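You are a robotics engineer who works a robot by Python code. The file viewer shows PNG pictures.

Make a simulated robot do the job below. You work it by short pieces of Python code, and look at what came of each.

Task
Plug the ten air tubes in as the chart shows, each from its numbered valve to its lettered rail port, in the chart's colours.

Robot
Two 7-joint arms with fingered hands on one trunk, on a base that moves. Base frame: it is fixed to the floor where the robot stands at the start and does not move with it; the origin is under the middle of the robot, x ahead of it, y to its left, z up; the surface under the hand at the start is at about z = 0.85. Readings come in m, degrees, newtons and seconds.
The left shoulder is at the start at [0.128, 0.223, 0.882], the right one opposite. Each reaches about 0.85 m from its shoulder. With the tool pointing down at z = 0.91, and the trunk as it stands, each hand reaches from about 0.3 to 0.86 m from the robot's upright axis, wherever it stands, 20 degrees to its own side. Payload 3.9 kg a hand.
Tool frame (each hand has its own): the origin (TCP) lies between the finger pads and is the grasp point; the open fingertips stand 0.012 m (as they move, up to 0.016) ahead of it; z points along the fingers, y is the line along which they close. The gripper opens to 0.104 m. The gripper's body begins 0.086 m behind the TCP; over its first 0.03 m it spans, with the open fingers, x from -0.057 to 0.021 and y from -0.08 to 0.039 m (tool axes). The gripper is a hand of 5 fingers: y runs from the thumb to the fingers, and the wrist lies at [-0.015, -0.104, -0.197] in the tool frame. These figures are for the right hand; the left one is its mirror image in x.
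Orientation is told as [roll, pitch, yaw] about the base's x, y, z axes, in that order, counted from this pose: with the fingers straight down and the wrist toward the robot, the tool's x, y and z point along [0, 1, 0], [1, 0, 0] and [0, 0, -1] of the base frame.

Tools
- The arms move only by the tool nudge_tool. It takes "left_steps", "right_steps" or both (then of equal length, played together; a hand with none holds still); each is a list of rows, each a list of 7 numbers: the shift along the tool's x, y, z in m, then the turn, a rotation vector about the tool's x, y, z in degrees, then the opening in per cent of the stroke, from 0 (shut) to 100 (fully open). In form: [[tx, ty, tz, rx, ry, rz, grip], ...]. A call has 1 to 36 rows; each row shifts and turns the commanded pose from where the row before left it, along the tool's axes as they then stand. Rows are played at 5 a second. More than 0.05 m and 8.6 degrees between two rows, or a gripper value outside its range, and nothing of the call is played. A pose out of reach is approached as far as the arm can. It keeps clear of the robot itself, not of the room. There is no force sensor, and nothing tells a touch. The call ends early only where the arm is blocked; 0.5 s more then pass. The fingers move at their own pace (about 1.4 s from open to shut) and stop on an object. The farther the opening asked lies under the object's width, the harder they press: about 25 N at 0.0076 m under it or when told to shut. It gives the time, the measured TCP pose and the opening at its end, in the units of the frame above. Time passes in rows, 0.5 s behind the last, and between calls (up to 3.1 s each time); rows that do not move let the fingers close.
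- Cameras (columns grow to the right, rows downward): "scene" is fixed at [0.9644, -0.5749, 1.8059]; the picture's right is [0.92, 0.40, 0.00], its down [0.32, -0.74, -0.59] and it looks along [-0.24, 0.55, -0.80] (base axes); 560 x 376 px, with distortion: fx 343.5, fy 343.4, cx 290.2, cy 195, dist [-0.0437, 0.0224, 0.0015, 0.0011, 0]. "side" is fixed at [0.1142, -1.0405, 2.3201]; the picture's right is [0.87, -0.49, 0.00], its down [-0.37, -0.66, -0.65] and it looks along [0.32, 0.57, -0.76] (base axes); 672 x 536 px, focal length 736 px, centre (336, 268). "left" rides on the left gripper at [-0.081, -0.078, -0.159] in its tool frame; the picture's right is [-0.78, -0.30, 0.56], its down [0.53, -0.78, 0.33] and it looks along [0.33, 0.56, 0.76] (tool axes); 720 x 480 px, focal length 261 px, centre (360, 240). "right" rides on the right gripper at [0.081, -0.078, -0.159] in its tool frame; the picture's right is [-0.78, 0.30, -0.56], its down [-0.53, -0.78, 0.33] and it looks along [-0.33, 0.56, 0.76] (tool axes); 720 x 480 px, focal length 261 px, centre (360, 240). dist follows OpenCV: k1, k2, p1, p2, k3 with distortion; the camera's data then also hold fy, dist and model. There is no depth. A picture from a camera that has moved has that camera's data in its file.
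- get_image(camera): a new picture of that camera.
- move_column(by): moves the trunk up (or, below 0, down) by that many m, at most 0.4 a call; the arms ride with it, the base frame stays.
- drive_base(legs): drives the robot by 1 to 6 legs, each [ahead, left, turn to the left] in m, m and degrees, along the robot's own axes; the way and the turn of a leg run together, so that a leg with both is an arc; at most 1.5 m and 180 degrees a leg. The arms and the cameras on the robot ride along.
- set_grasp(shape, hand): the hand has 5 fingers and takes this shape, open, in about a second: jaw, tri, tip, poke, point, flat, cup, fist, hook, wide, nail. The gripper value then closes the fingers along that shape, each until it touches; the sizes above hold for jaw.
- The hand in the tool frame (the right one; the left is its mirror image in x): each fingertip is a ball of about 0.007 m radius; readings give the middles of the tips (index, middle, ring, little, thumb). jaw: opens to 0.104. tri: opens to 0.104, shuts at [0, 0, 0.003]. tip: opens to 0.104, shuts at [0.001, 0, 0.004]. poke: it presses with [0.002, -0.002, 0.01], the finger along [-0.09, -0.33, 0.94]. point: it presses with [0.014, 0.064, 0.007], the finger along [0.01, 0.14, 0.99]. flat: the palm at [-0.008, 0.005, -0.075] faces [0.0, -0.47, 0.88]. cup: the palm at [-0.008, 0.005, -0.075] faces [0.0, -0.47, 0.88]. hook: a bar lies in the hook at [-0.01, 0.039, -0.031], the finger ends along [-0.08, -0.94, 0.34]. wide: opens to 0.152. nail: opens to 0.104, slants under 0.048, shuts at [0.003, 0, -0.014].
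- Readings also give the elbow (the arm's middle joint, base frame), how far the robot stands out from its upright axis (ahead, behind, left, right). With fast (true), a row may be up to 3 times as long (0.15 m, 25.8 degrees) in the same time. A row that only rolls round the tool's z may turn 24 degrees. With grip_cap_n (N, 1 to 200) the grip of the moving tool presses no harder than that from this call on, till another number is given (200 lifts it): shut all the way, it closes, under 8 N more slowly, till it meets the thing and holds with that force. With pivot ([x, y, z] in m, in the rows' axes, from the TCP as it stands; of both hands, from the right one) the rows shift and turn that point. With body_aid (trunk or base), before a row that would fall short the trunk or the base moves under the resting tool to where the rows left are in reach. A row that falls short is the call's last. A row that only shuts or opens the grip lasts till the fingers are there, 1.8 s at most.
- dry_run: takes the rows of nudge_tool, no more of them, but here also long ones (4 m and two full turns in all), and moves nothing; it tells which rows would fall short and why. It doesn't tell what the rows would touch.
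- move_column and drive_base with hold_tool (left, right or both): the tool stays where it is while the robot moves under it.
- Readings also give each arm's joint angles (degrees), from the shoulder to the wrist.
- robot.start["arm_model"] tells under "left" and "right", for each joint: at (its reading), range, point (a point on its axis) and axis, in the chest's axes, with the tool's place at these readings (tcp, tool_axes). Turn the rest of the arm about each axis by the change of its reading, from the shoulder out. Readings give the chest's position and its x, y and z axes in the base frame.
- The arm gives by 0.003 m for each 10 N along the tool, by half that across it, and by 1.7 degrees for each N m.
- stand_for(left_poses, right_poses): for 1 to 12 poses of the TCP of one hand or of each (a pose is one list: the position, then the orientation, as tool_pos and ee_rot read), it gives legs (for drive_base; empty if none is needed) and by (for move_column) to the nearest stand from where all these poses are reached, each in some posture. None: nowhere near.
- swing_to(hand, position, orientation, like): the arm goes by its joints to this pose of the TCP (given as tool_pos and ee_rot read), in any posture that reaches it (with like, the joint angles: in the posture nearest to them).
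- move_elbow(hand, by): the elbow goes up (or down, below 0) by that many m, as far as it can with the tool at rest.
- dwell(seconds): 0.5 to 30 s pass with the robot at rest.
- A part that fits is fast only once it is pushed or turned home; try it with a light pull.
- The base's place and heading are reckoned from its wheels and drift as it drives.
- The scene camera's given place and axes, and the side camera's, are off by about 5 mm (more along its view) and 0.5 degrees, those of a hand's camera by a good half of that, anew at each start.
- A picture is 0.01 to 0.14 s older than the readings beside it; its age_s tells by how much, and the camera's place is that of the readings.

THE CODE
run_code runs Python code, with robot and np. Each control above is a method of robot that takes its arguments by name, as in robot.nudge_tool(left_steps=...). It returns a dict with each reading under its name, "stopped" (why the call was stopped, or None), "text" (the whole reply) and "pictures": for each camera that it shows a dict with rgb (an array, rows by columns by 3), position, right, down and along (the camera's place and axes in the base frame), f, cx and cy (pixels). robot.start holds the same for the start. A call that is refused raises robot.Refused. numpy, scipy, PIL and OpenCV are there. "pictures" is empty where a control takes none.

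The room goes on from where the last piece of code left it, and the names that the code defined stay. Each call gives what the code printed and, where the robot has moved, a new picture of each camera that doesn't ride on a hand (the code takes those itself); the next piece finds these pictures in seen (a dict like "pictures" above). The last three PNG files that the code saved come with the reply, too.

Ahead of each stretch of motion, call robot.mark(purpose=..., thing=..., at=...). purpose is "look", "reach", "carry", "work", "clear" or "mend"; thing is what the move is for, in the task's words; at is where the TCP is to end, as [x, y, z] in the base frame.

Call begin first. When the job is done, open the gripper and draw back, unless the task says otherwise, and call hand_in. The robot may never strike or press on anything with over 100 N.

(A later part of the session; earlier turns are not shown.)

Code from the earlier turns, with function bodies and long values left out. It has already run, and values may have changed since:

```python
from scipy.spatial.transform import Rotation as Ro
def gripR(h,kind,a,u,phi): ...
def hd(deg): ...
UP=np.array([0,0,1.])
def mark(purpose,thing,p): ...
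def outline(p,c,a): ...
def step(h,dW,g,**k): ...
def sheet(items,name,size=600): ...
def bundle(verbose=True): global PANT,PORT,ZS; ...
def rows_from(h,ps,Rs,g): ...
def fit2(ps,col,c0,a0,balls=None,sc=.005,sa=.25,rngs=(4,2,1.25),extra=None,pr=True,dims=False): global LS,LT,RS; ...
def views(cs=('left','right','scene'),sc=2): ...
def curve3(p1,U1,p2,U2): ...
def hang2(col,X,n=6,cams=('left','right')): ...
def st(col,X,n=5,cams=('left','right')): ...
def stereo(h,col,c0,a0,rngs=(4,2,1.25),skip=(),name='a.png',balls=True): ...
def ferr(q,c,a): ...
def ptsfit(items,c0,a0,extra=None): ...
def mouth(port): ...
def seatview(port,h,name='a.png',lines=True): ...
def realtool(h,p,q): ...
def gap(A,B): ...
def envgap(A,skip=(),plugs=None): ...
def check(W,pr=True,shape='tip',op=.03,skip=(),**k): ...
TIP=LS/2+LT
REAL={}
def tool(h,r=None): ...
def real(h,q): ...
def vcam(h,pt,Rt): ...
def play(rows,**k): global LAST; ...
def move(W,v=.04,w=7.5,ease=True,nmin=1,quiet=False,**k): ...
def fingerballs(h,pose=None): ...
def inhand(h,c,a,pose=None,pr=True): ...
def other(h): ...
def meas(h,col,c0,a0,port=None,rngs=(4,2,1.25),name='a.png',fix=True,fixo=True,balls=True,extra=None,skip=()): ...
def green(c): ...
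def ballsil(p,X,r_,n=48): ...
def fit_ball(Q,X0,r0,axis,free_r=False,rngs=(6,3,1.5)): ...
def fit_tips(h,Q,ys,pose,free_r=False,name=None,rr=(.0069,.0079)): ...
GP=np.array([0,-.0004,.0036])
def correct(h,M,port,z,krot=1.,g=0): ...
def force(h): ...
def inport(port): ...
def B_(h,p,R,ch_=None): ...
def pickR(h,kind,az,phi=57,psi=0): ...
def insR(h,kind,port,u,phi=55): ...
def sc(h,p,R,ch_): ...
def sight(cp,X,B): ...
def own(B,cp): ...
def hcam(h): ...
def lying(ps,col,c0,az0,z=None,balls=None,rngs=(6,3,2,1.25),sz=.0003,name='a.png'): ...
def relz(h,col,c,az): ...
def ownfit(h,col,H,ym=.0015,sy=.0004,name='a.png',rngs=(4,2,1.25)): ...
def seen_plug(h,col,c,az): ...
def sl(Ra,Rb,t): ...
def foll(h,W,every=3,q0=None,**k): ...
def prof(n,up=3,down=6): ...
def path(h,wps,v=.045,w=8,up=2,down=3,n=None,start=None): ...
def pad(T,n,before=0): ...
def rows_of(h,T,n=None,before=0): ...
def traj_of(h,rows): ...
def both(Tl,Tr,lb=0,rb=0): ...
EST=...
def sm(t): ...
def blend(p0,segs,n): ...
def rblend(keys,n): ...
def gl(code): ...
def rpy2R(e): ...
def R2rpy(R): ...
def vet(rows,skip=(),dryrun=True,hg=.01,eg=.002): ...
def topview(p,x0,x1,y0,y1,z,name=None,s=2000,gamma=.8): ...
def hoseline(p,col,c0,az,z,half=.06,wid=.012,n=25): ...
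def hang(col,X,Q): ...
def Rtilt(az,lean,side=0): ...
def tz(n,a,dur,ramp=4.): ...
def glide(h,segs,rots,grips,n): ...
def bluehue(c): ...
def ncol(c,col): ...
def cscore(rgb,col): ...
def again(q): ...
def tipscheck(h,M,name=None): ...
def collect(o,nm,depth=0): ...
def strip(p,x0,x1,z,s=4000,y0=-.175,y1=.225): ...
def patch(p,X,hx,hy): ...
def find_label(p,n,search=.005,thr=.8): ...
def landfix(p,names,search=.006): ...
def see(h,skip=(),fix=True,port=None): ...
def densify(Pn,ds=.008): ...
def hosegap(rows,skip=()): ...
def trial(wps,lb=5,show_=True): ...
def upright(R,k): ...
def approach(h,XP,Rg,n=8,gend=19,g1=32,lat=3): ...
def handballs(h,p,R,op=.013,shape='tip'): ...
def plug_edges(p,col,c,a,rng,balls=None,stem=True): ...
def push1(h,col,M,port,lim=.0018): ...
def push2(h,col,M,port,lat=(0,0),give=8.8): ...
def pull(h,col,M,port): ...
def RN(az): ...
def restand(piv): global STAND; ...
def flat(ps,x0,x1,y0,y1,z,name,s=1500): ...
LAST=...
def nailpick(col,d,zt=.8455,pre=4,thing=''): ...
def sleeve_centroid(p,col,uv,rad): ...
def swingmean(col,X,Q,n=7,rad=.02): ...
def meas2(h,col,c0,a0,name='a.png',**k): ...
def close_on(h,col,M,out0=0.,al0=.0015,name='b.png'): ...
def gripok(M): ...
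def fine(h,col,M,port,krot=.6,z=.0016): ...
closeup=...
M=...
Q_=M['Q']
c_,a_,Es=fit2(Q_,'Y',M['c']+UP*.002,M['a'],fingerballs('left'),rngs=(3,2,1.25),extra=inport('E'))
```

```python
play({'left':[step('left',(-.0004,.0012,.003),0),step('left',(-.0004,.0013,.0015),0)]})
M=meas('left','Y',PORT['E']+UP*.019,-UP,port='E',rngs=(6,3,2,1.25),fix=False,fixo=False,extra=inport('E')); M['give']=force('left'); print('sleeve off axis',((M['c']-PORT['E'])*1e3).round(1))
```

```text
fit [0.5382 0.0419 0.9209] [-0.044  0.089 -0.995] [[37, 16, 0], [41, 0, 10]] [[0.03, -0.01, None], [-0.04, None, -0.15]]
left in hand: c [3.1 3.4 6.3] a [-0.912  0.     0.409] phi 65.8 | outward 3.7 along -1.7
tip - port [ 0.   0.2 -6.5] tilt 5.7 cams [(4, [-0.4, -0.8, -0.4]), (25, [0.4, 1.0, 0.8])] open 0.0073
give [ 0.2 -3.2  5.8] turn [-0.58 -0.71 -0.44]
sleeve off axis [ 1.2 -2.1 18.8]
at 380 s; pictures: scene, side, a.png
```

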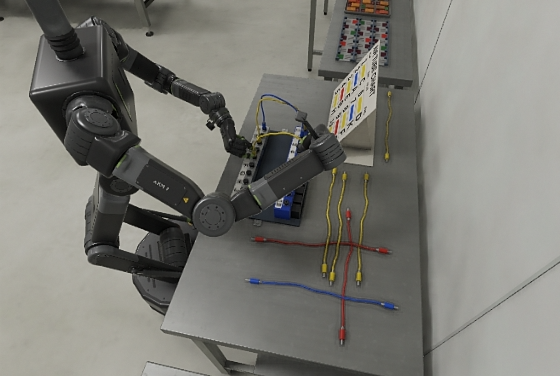

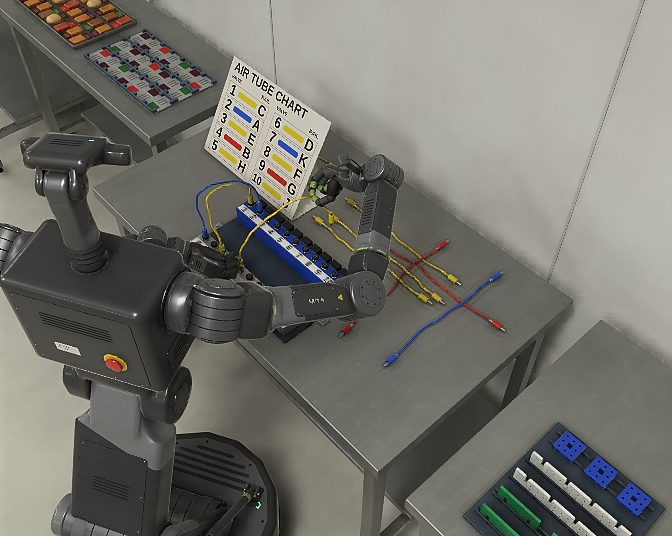

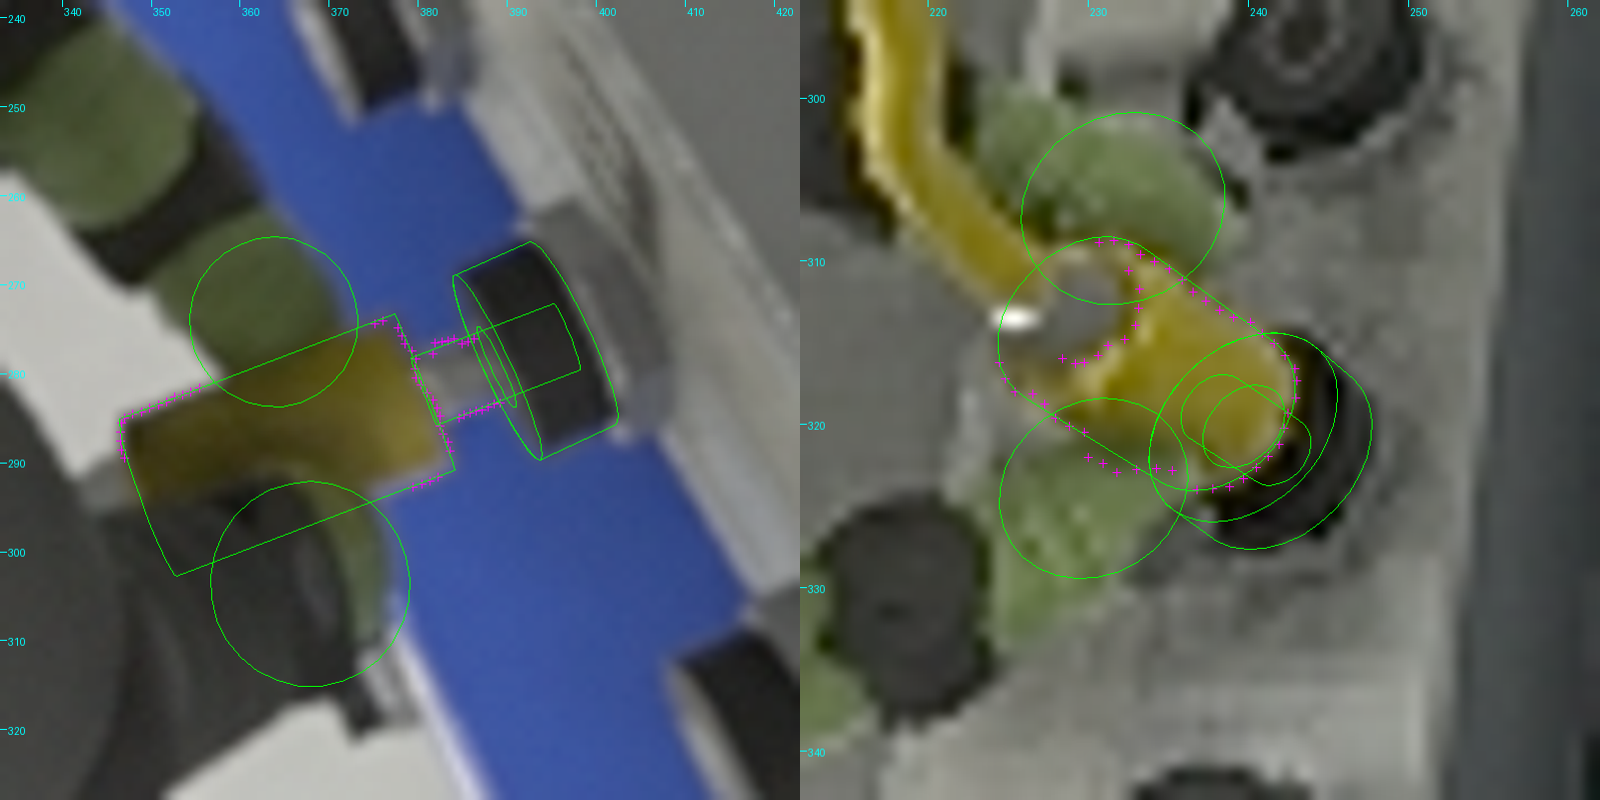

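```python
def turn_rows(h,pivot,rv,shift,fr,g=0.):
    """turn about a point and shift, shared out over the rows as fr says"""
    pa,Ra=tool(h); s=np.cumsum(fr); Rs=Ro.from_rotvec(np.outer(s,np.radians(rv))).as_matrix()
    return rows_from(h,[pivot+B@(pa-pivot)+np.array(shift)*k for B,k in zip(Rs,s)],[B@Ra for B in Rs],g)
pv=tool('left')[0]+tool('left')[1]@np.array([.002,.002,.005])
play({'left':turn_rows('left',pv,(-7,-2,0),(0,0,.004),(.3,.4,.3))})
M=meas('left','Y',PORT['E']+UP*.019,-UP,port='E',rngs=(6,3,2,1.25),fix=False,fixo=False,extra=inport('E')); M['give']=force('left'); print('sleeve off axis',((M['c']-PORT['E'])*1e3).round(1)); TC=tipscheck('left',M,'b.png')
```

```text
fit [0.5383 0.0425 0.9213] [-0.053  0.052 -0.997] [[39, 18, 0], [44, 0, 10]] [[-0.01, -0.03, None], [0.05, None, -0.25]]
left in hand: c [3.4 4.1 7.5] a [-0.927 -0.075  0.368] phi 68.3 | outward 4.8 along -2.1
tip - port [-0.1 -0.3 -6.3] tilt 4.3 cams [(2, [-1.4, -0.9, 0.4]), (24, [0.5, 1.0, 0.5])] open 0.0073
give [-0.8 -1.9  2.1] turn [-0.12 -0.53 -0.79]
sleeve off axis [ 1.3 -1.6 19.2]
tip [ 0.7 16.3  5.7] 6.89 [26, 21]
tip [  0.9 -12.3  -5.7] 7.9 [17, 7]
plug outward of index, thumb [ 2.7 13.2] along [-1.   1.3] y 1.1
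at 381 s; pictures: scene, side, a.png, b.png
```

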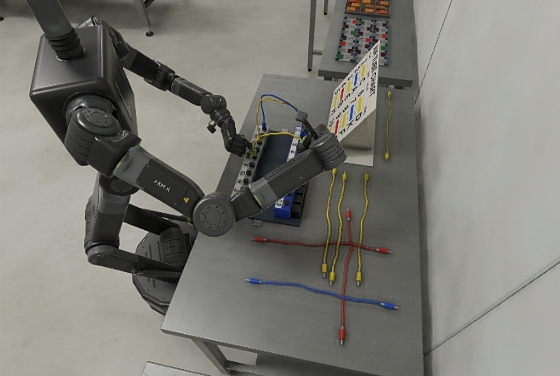

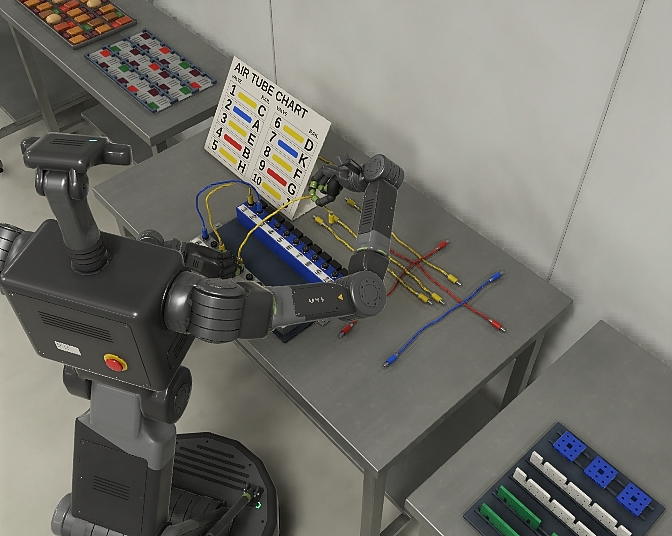

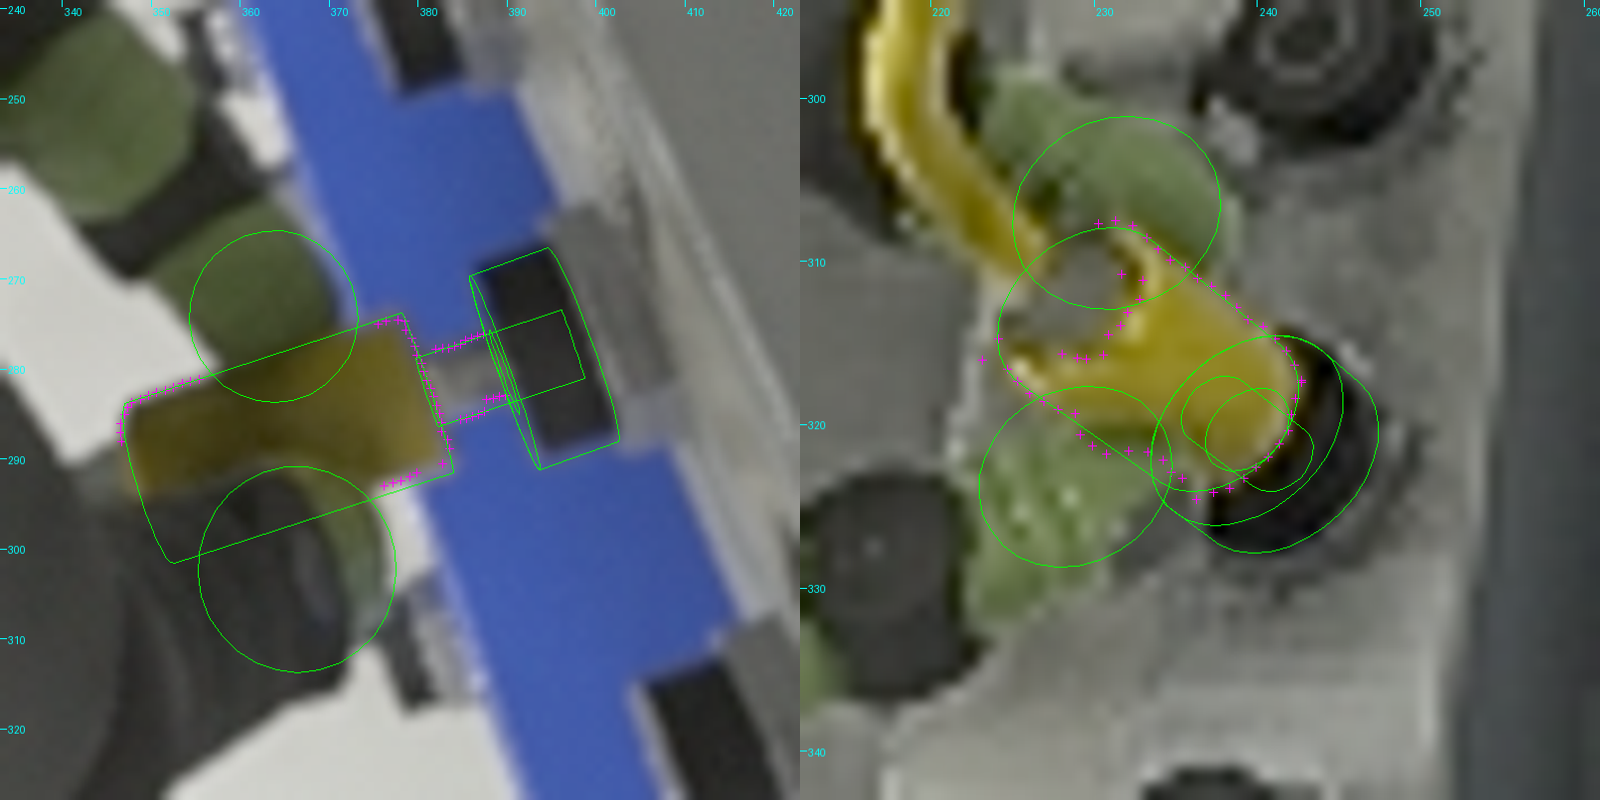

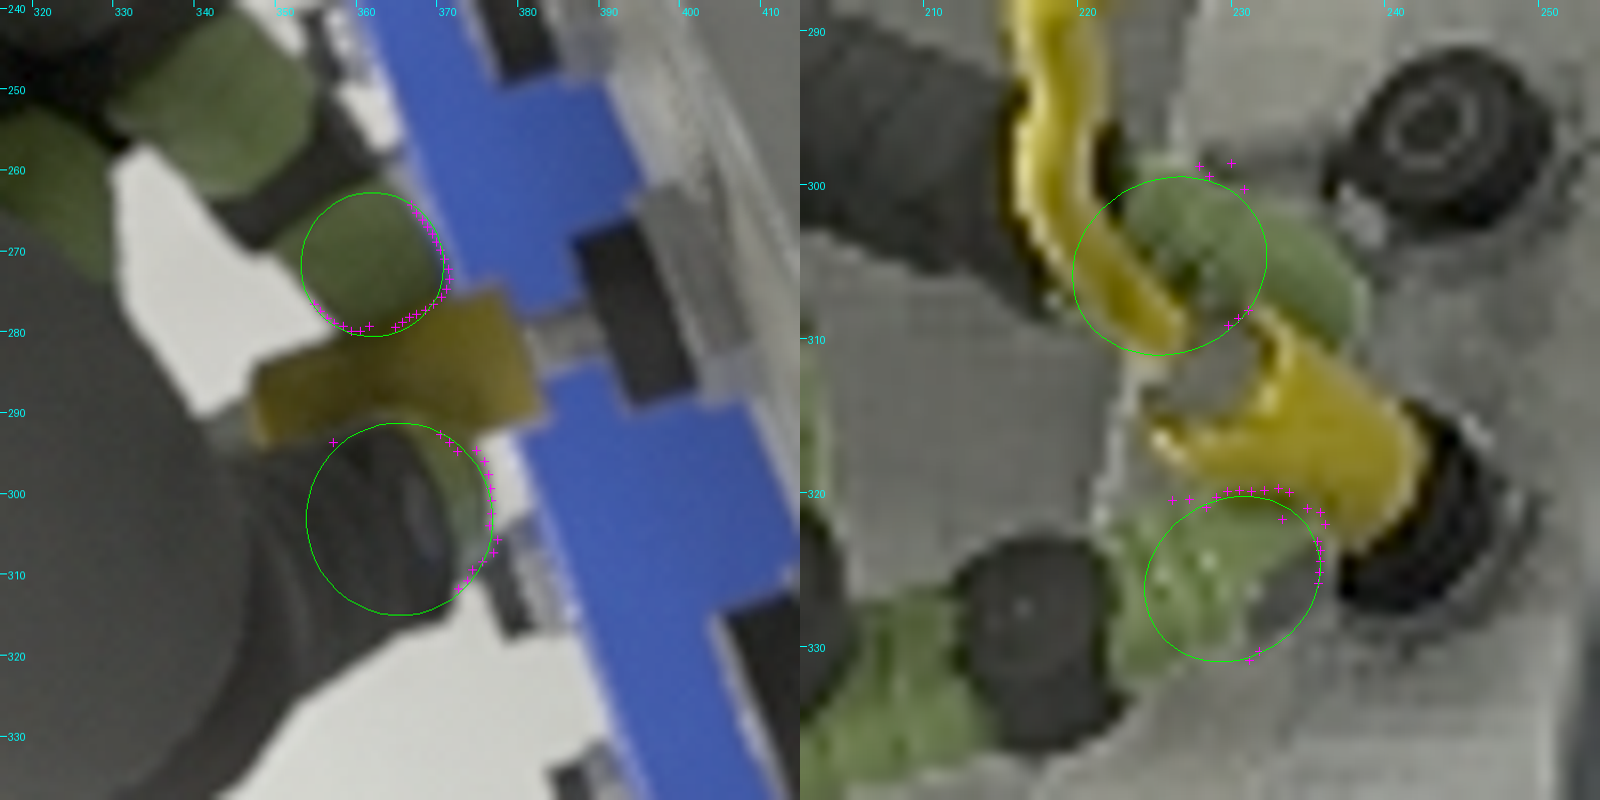

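```python
import inspect
M=meas('left','Y',M['c'],M['a'],port='E',fix=False,fixo=False,extra=inport('E'),rngs=(4,2,1.25)); M['give']=force('left')
print(tipscheck('left',M,'c.png')); closeup(M,'E')
print(tool('left'), LAST['left_fingertips'])
```

```text
fit [0.5383 0.0425 0.9212] [-0.051  0.052 -0.997] [[38, 18, 0], [44, 0, 10]] [[-0.03, -0.05, None], [0.04, None, -0.23]]
left in hand: c [3.4 4.  7.4] a [-0.926 -0.074  0.369] phi 68.3 | outward 4.8 along -2.1
tip - port [-0.  -0.3 -6.3] tilt 4.2 cams [(2, [-1.4, -0.9, 0.4]), (24, [0.5, 1.0, 0.5])] open 0.0073
give [-0.8 -1.9  2.1] turn [-0.12 -0.53 -0.79]
tip [ 0.7 16.1  5.6] 6.9 [26, 22]
tip [ 5.2 -8.5  4. ] 7.9 [15, 11]
plug outward of index, thumb [2.7 2.6] along [-1.  2.] y -0.6
(array([ 0.9971, -0.0531, -0.0542]), np.float64(2.6261204529252664), np.float64(0.5180883558659746), -0.5640614094708765)
(array([0.5312, 0.0489, 0.9191]), array([[ 0.4289, -0.0377,  0.9026],
       [ 0.0052, -0.999 , -0.0442],
       [ 0.9033,  0.0236, -0.4283]])) [[-0.0012, 0.0123, 0.0032], [0.0094, -0.0027, -0.0587], [0.0261, -0.0041, -0.066], [0.0375, -0.0058, -0.0712], [0.0039, -0.0088, 0.002]]
at 381 s; pictures: a.png, c.png, b.png
```

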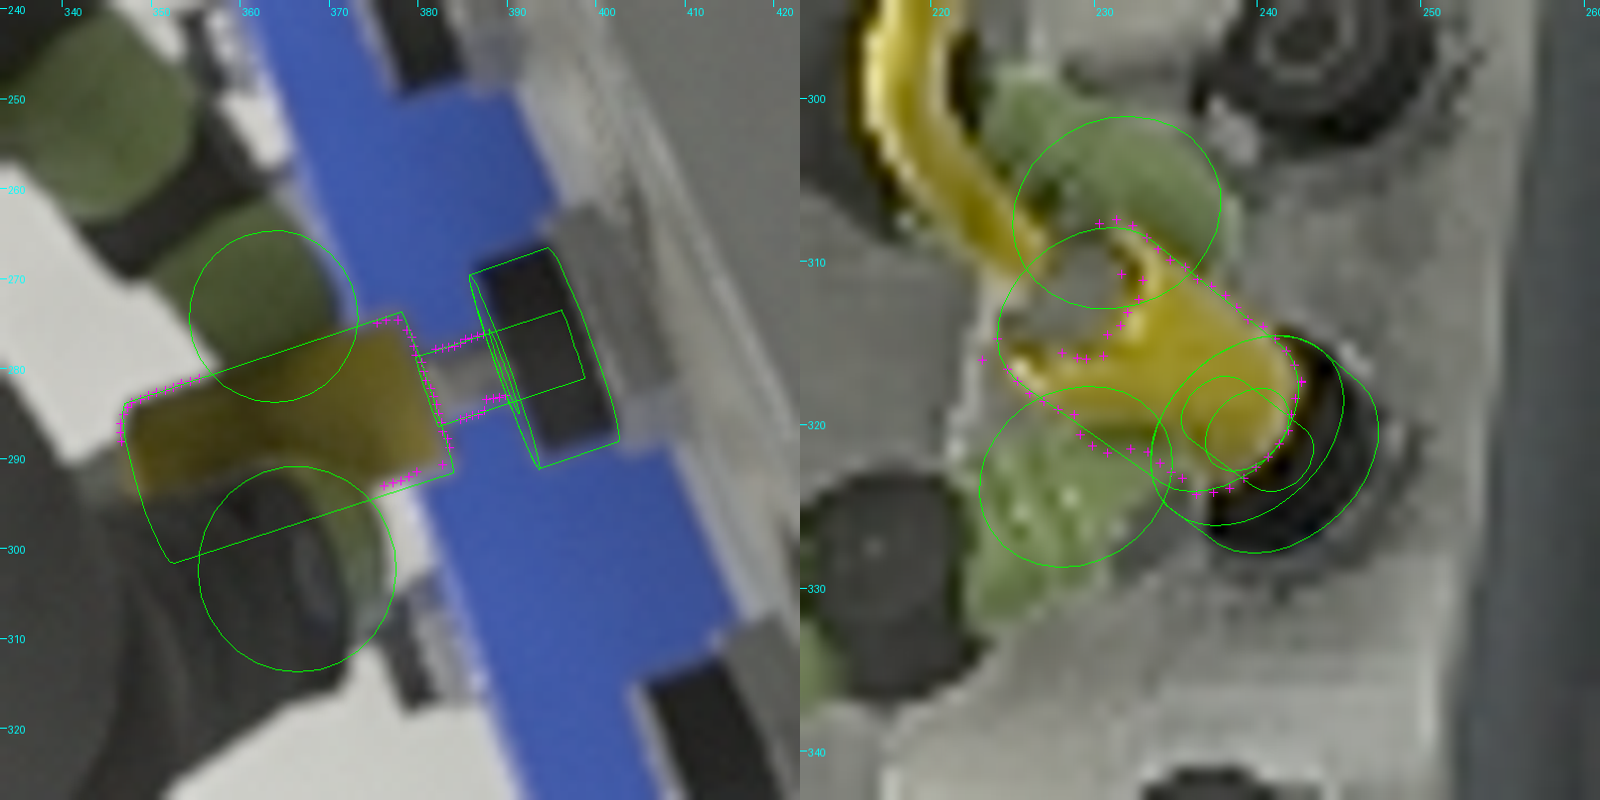

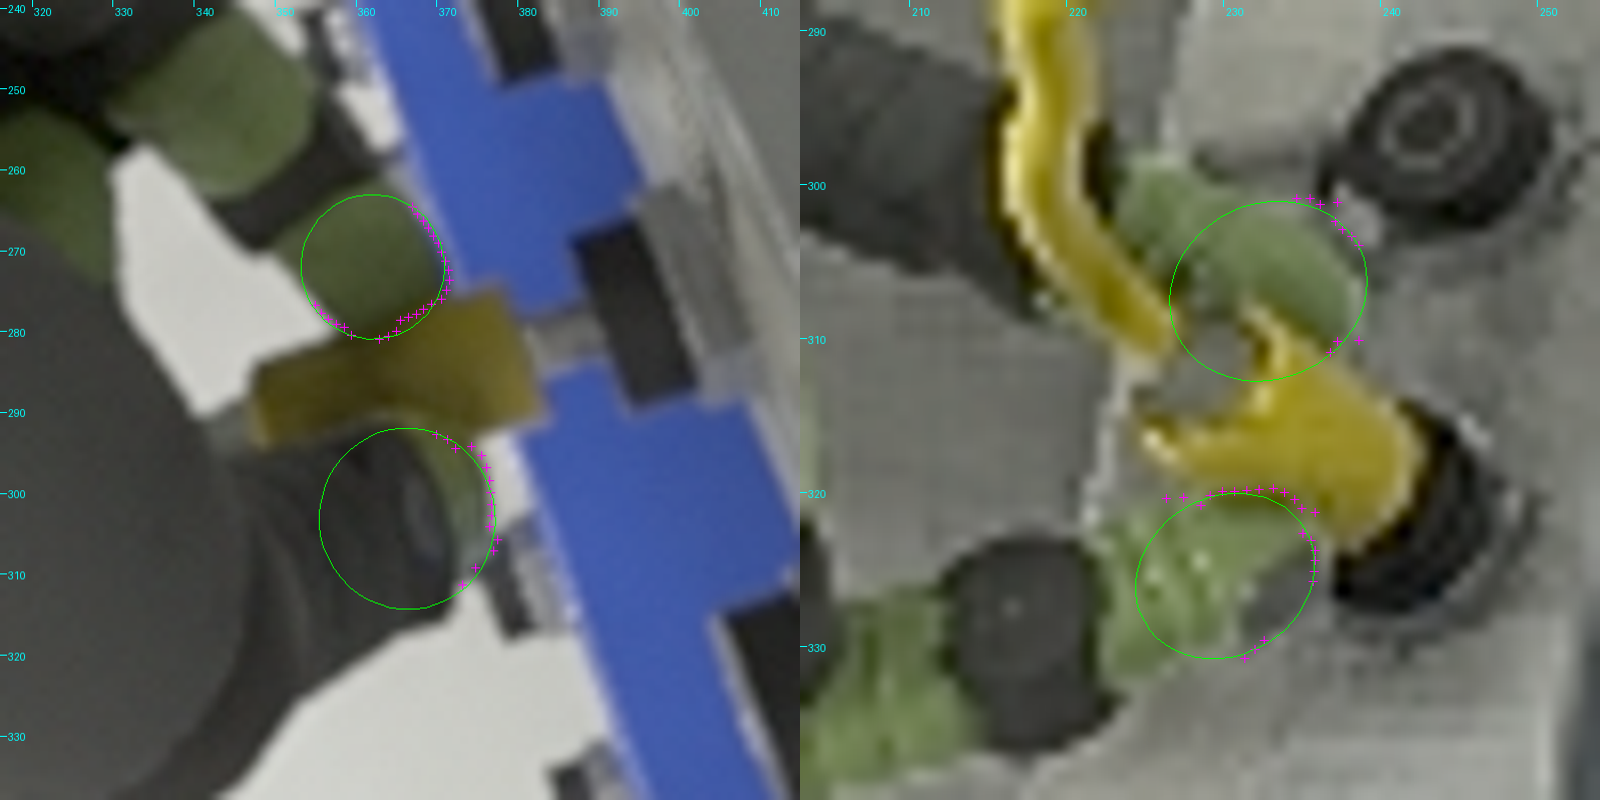

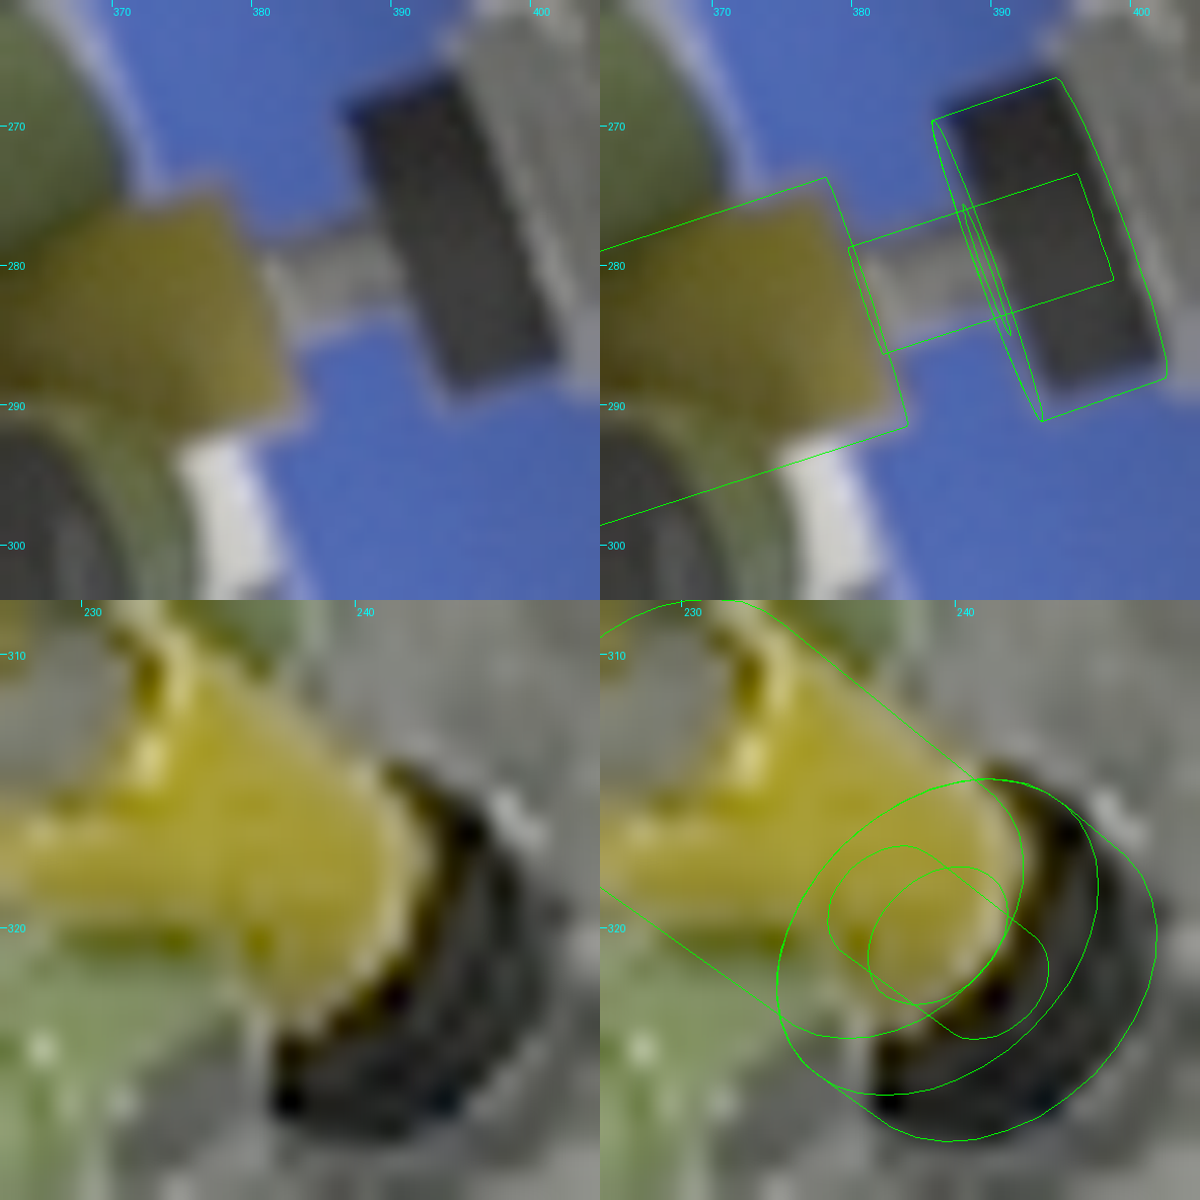

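```python
h='left'
gv=M['give']*1e-3
pa,Ra=tool(h); pr,Rr_=REAL[h]
Rn=Ro.from_rotvec(np.radians([-3.5,0,0])).as_matrix()@gripR('left','rev',-UP,hd(178),55)
print('a_y',(Rn.T@-UP).round(3))
cax=PORT['E']+UP*(TIP-.0063)+np.array([.0006,-.0006,0])
nn=np.array([1.,0,0])
pe=cax+UP*.0005-Rn@GP-nn*.0012
# from here on, work in the measured frame
d0=gv*np.array([1,.7,1])
r=[step(h,d0*.6,0),step(h,d0*.4,19)]
mark('mend','yellow tube in port E, grip anew',pe)
play({h:r}); EST[h]=None
M=meas(h,'Y',M['c'],M['a'],port='E',fix=True,fixo=False,extra=inport('E'),rngs=(4,2,1.25))
print(tipscheck('left',M,'c.png'))
```

```text
a_y [-0.819 -0.061  0.571]
fit [0.5383 0.0429 0.9212] [-0.046  0.027 -0.999] [[47, 18, 0], [33, 0, 10]] [[-0.06, -0.13, None], [0.02, None, 0.08]]
left in hand: c [4.6 4.3 7. ] a [-0.923 -0.048  0.381] phi 67.6 | outward 4.9 along -3.2
tip - port [ 0.1 -0.4 -6.3] tilt 3.1 cams [(2, [-0.6, -0.1, 0.3]), (24, [-0.3, 0.9, 0.9])] open 0.012
tip [ 0.8 19.1  6.3] 6.89 [28, 19]
tip [  4.9 -12.    5.4] 7.9 [21, 16]
plug outward of index, thumb [2.1 1.4] along [-2.5  0.2] y -0.3
(array([ 0.9976, -0.0501, -0.0475]), np.float64(1.7645804736666426), np.float64(-1.193296582365757), -0.34459112965732175)
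at 382 s; pictures: scene, side, a.png, c.png
```

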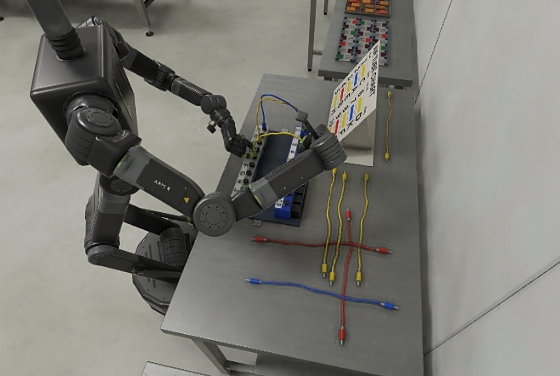

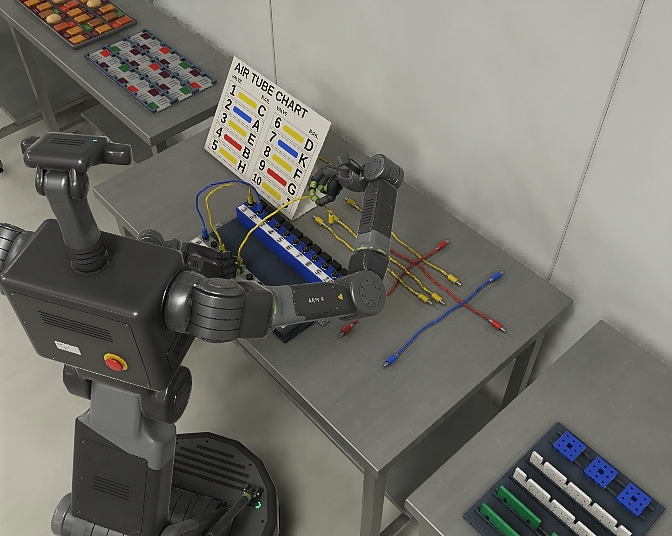

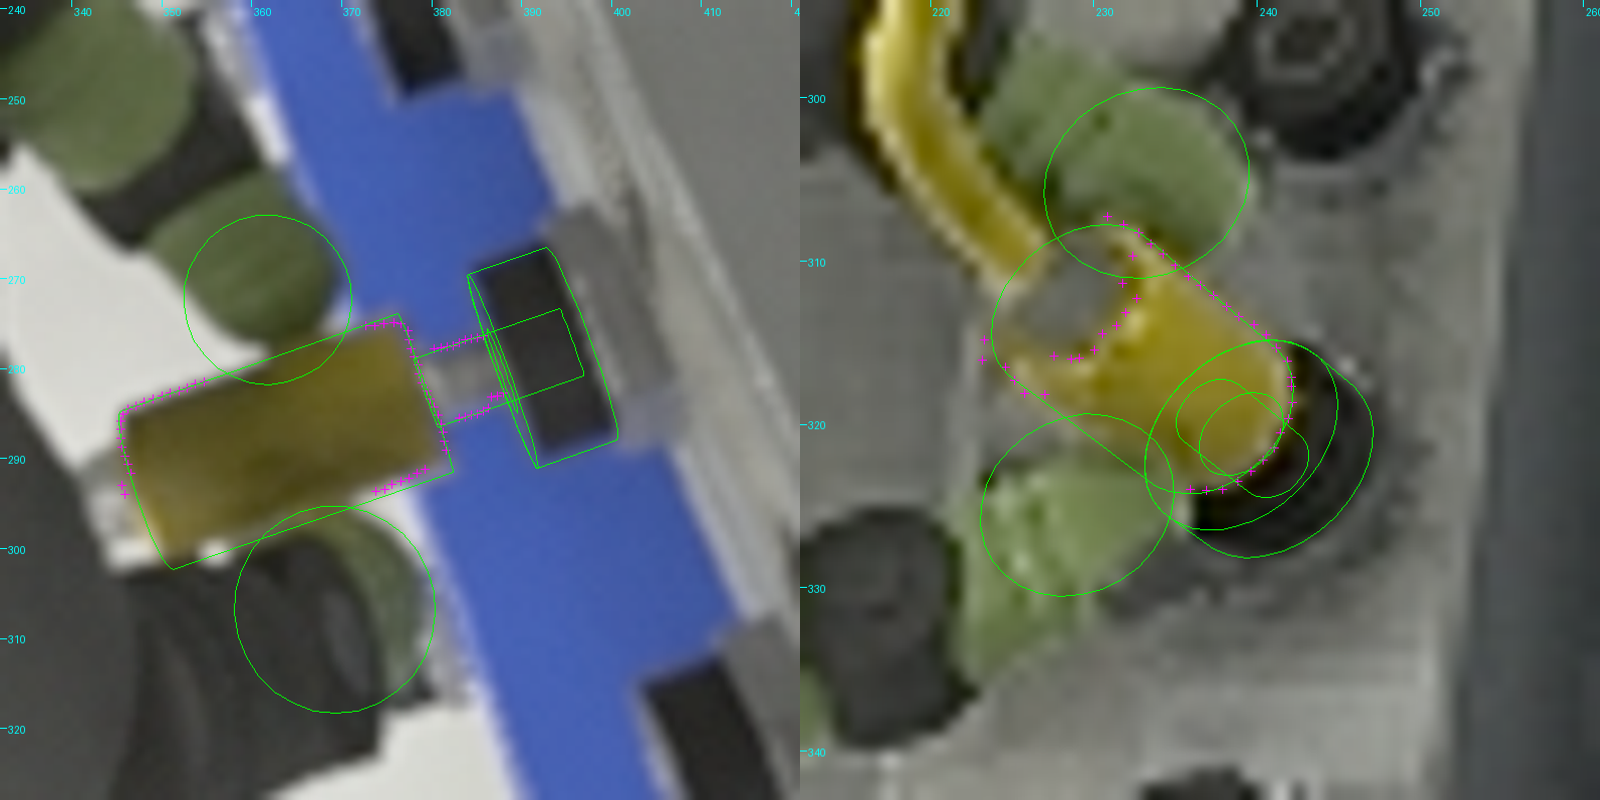

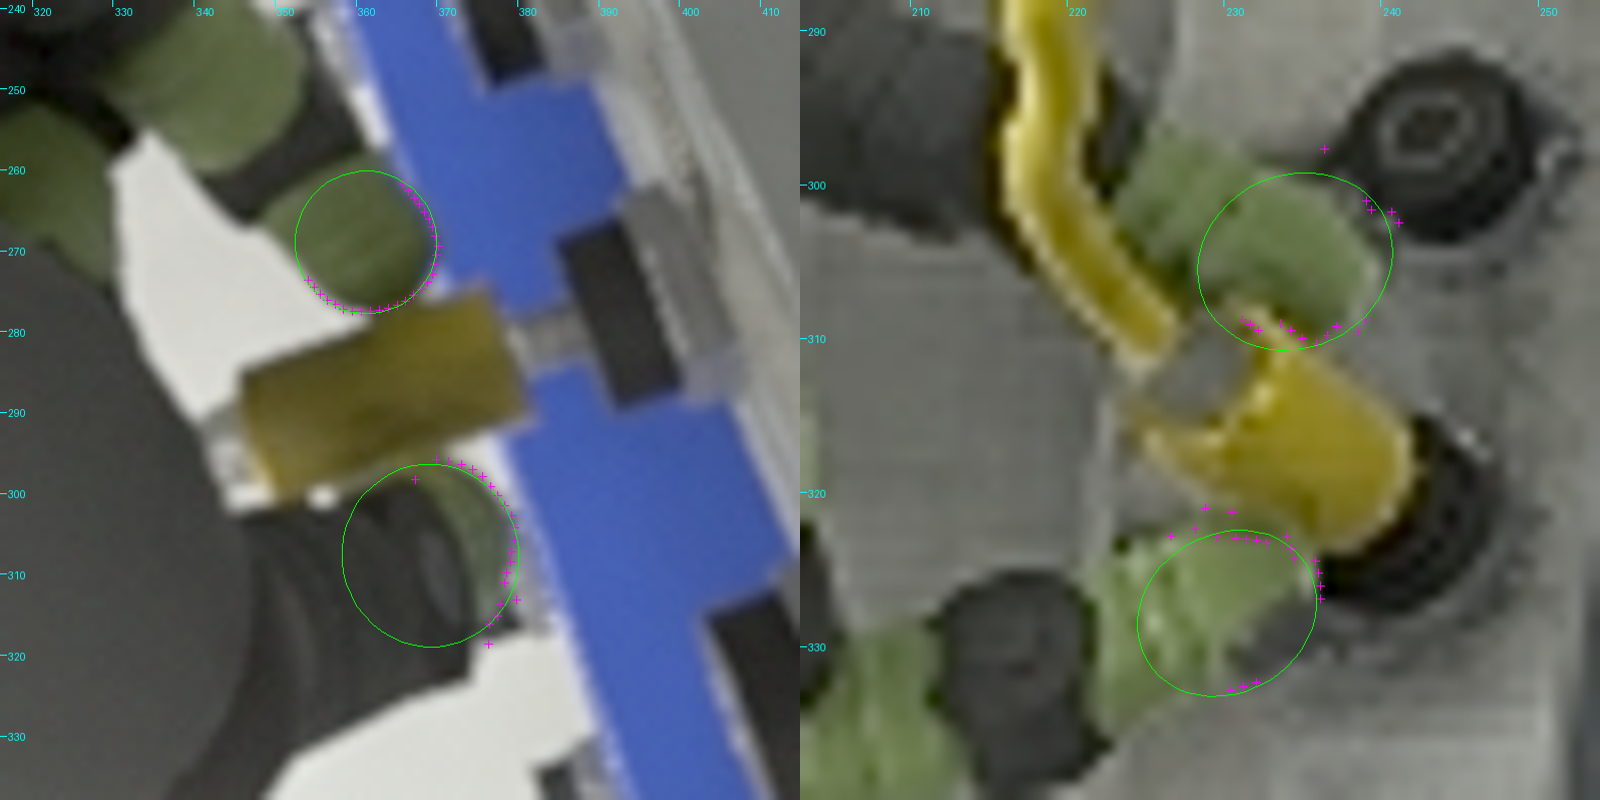

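```python
print(LAST['left_fingertips'])
pa,Ra=tool(h); print(pa,Ra.round(3))
GPL=np.array([.0022,.0030,.0052])   # where the middle between the left tips is seen, in the measured tool frame
cax=PORT['E']+UP*(TIP-.0063)+np.array([.0005,-.0003,0])
Rn=Ro.from_rotvec(np.radians([-5,0,0])).as_matrix()@gripR('left','rev',-UP,hd(178),55)
pg=pa+Ra@GPL; print('pinch now',pg.round(4),'to',cax.round(4))
n=3; s=np.array([.3,.75,1]); Rs=sl(Ra,Rn,s); ps=np.array([pg+(cax+UP*.0005-pg)*k-B@GPL for k,B in zip(s,Rs)])
rows={h:rows_from(h,ps,Rs,19.)}
if vet(rows,skip=()): pass
print(hosegap(rows))
```

```text
[[0.0002, 0.015, 0.0039], [0.0094, -0.0027, -0.0587], [0.0261, -0.0041, -0.066], [0.0375, -0.0058, -0.0712], [0.0038, -0.0121, 0.0037]]
[0.5302 0.0476 0.92  ] [[ 0.425 -0.049  0.904]
 [ 0.    -0.999 -0.054]
 [ 0.905  0.023 -0.424]]
pinch now [0.5357 0.0443 0.9198] to [0.5376 0.0437 0.9213]
3 rows; hands gap 0.205 at 2 env {'left': (0.011, 0)}
  left margin 37.0 joint 4 jump 5.0 min|q6| 27.0 err 0.0002 end [28, 29, -57, 106, 69, -36, -95] row max 0.002 4.7
  hoses {'left': (0.041, 2, '1')}
0.041
at 382 s; pictures: scene, side
```

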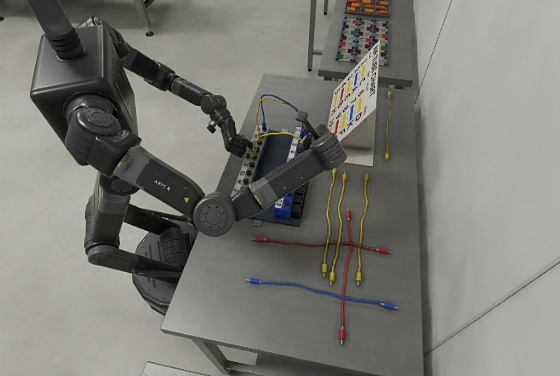

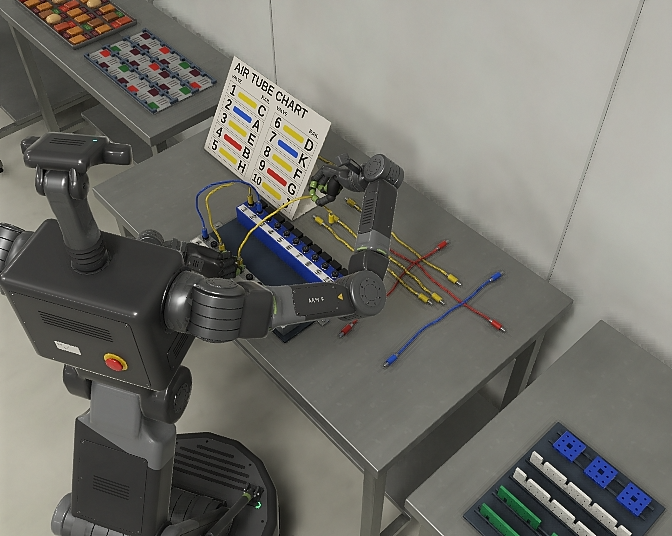

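```python
play(rows); print(LAST['left_fingertips'],LAST['left_opening'])
M=meas(h,'Y',M['c'],M['a'],port='E',fix=True,fixo=False,extra=inport('E'),rngs=(4,2,1.25))
print(tipscheck('left',M,'c.png'))
```

```text
[[0.0, 0.0168, 0.0038], [0.0092, -0.0035, -0.0484], [0.0255, -0.007, -0.0565], [0.0362, -0.0076, -0.062], [0.0007, -0.0188, 0.0028]] 0.021
fit [0.5385 0.0427 0.9211] [-0.07   0.041 -0.997] [[100, 15, 0], [34, 0, 10]] [[-0.38, -0.06, None], [-0.0, None, 0.01]]
left in hand: c [0.9 4.  6.2] a [-0.852 -0.123  0.508] phi 59.2 | outward 2.7 along 0.0
tip - port [-0.4 -0.2 -6.5] tilt 4.7 cams [(5, [-1.1, -0.8, 0.7]), (23, [-0.2, 0.9, 0.8])] open 0.021
tip [ 0.8 19.8  4.6] 6.89 [28, 23]
tip [  2.5 -15.6   4.9] 7.91 [24, 17]
plug outward of index, thumb [1.4 0.3] along [ 2.6 -0.3] y 0.7
(array([ 0.9968, -0.0349, -0.0714]), np.float64(0.8624001464520612), np.float64(1.1470710219988396), 0.6698415441212366)
at 383 s; pictures: scene, side, a.png, c.png
```

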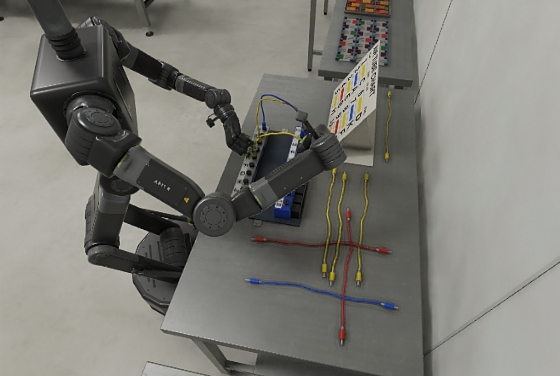

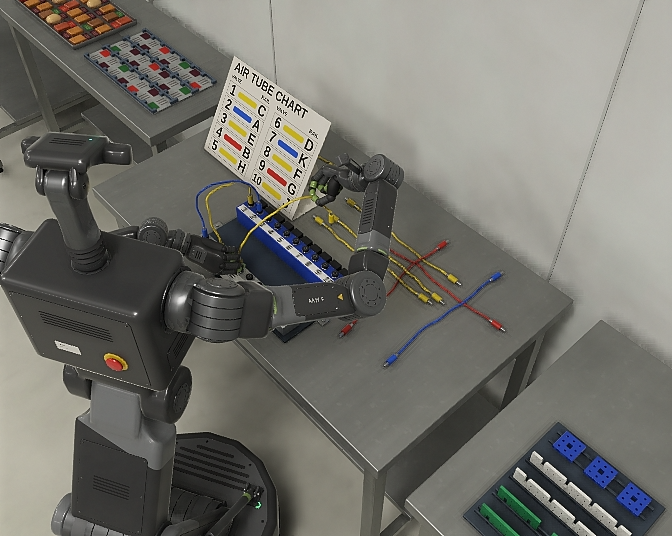

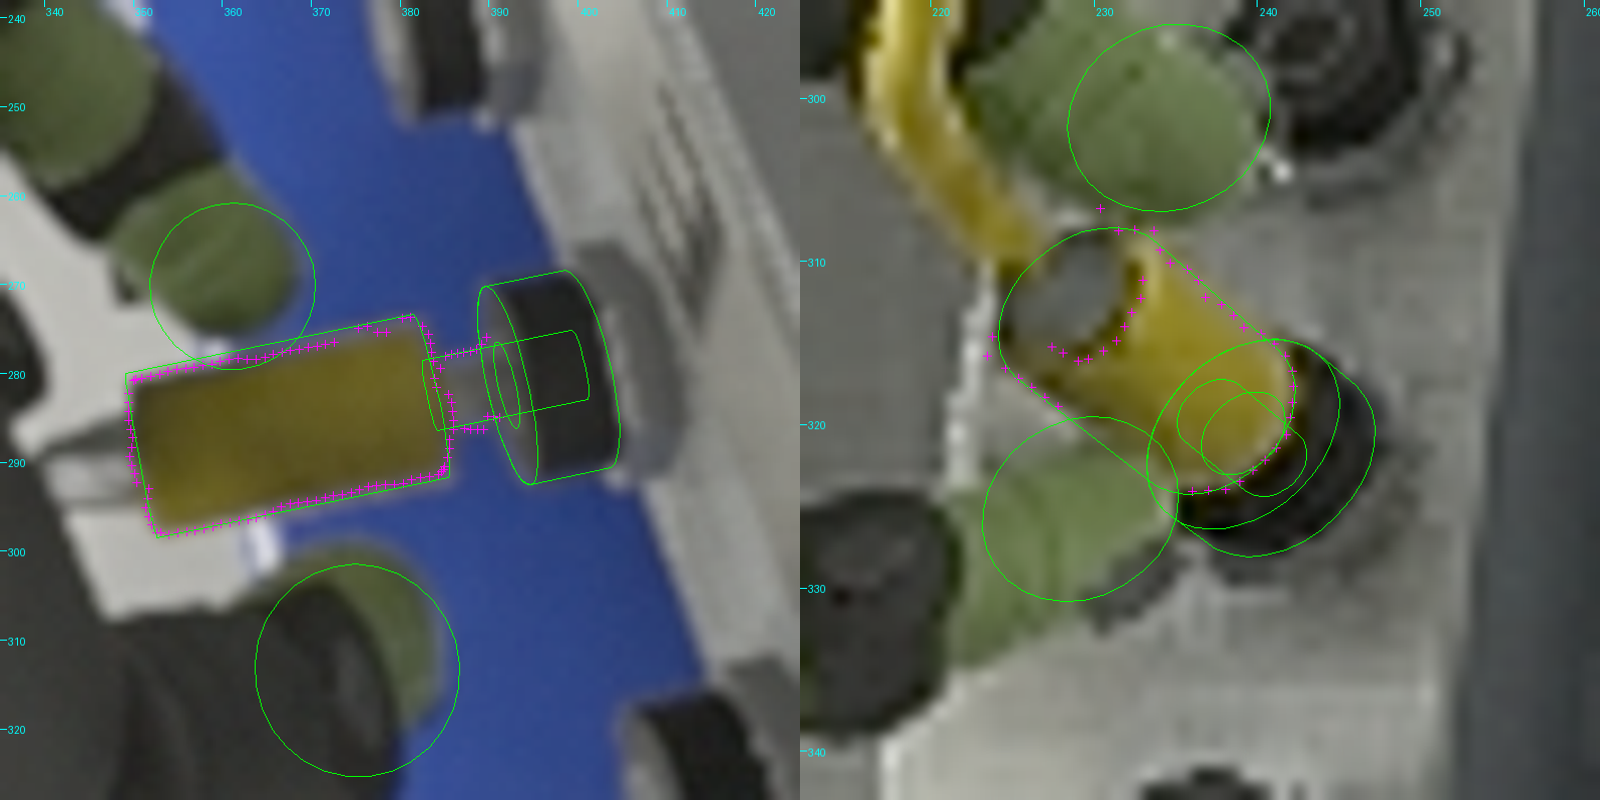

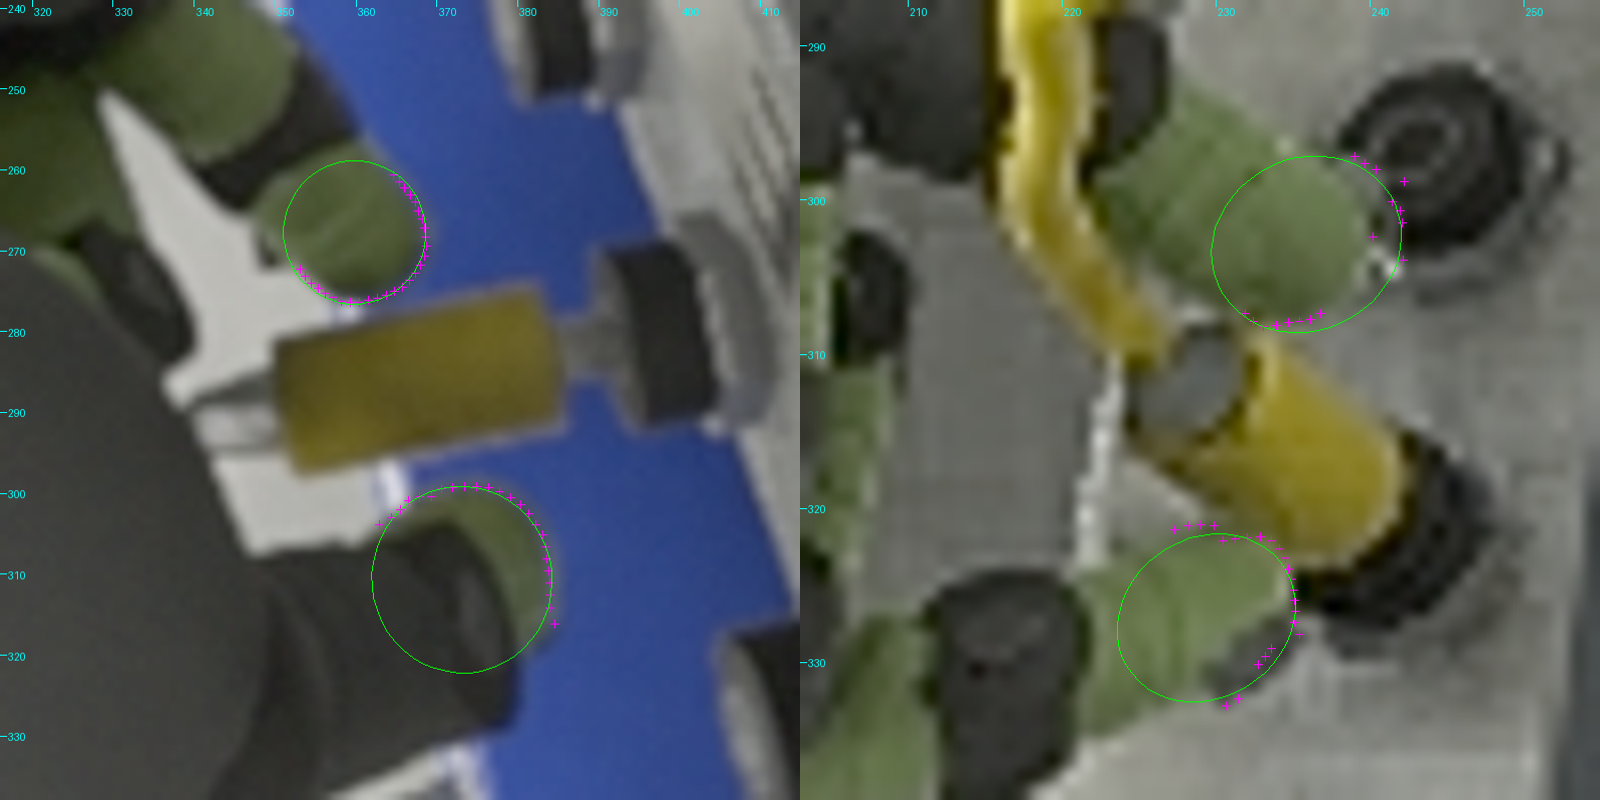

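```python
mark('reach','yellow tube in port E',tool(h)[0])
play({h:[step(h,(.0009,-.0005,0),19),step(h,(0,0,0),0)]},grip_cap_n=25); print(LAST['left_fingertips'],LAST['left_opening'])
M=meas(h,'Y',M['c'],M['a'],port='E',fix=False,fixo=False,extra=inport('E'),rngs=(4,2,1.25)); M['give']=force(h)
print(tipscheck('left',M,'c.png'))
```

```text
[[-0.0014, 0.0103, 0.0039], [0.009, -0.003, -0.0528], [0.025, -0.0073, -0.0605], [0.0356, -0.0068, -0.0659], [-0.0006, -0.0124, 0.0026]] 0.0091
fit [0.5377 0.0448 0.9209] [-0.019 -0.072 -0.997] [[48, 11, 0], [33, 0, 10]] [[-0.14, -0.13, None], [0.04, None, 0.02]]
left in hand: c [-0.2  0.9  4. ] a [-0.829 -0.012  0.558] phi 56.0 | outward 0.2 along 0.4
tip - port [ 0.2 -1.1 -6.7] tilt 4.3 cams [(5, [0.5, -1.4, 0.6]), (24, [-0.3, 0.8, 0.9])] open 0.0091
give [ 0.8 -0.6 -0.3] turn [-0.04  0.   -0.05]
tip [-0.3 14.   3.9] 6.89 [25, 25]
tip [  0.  -10.7   2.3] 7.9 [19, 6]
plug outward of index, thumb [0.1 1.2] along [0.2 1. ] y -1.6
(array([ 0.9994, -0.0313, -0.0167]), np.float64(0.6778000853762556), np.float64(0.5804893046878641), -1.5529860952842989)
at 385 s; pictures: scene, side, a.png, c.png
```

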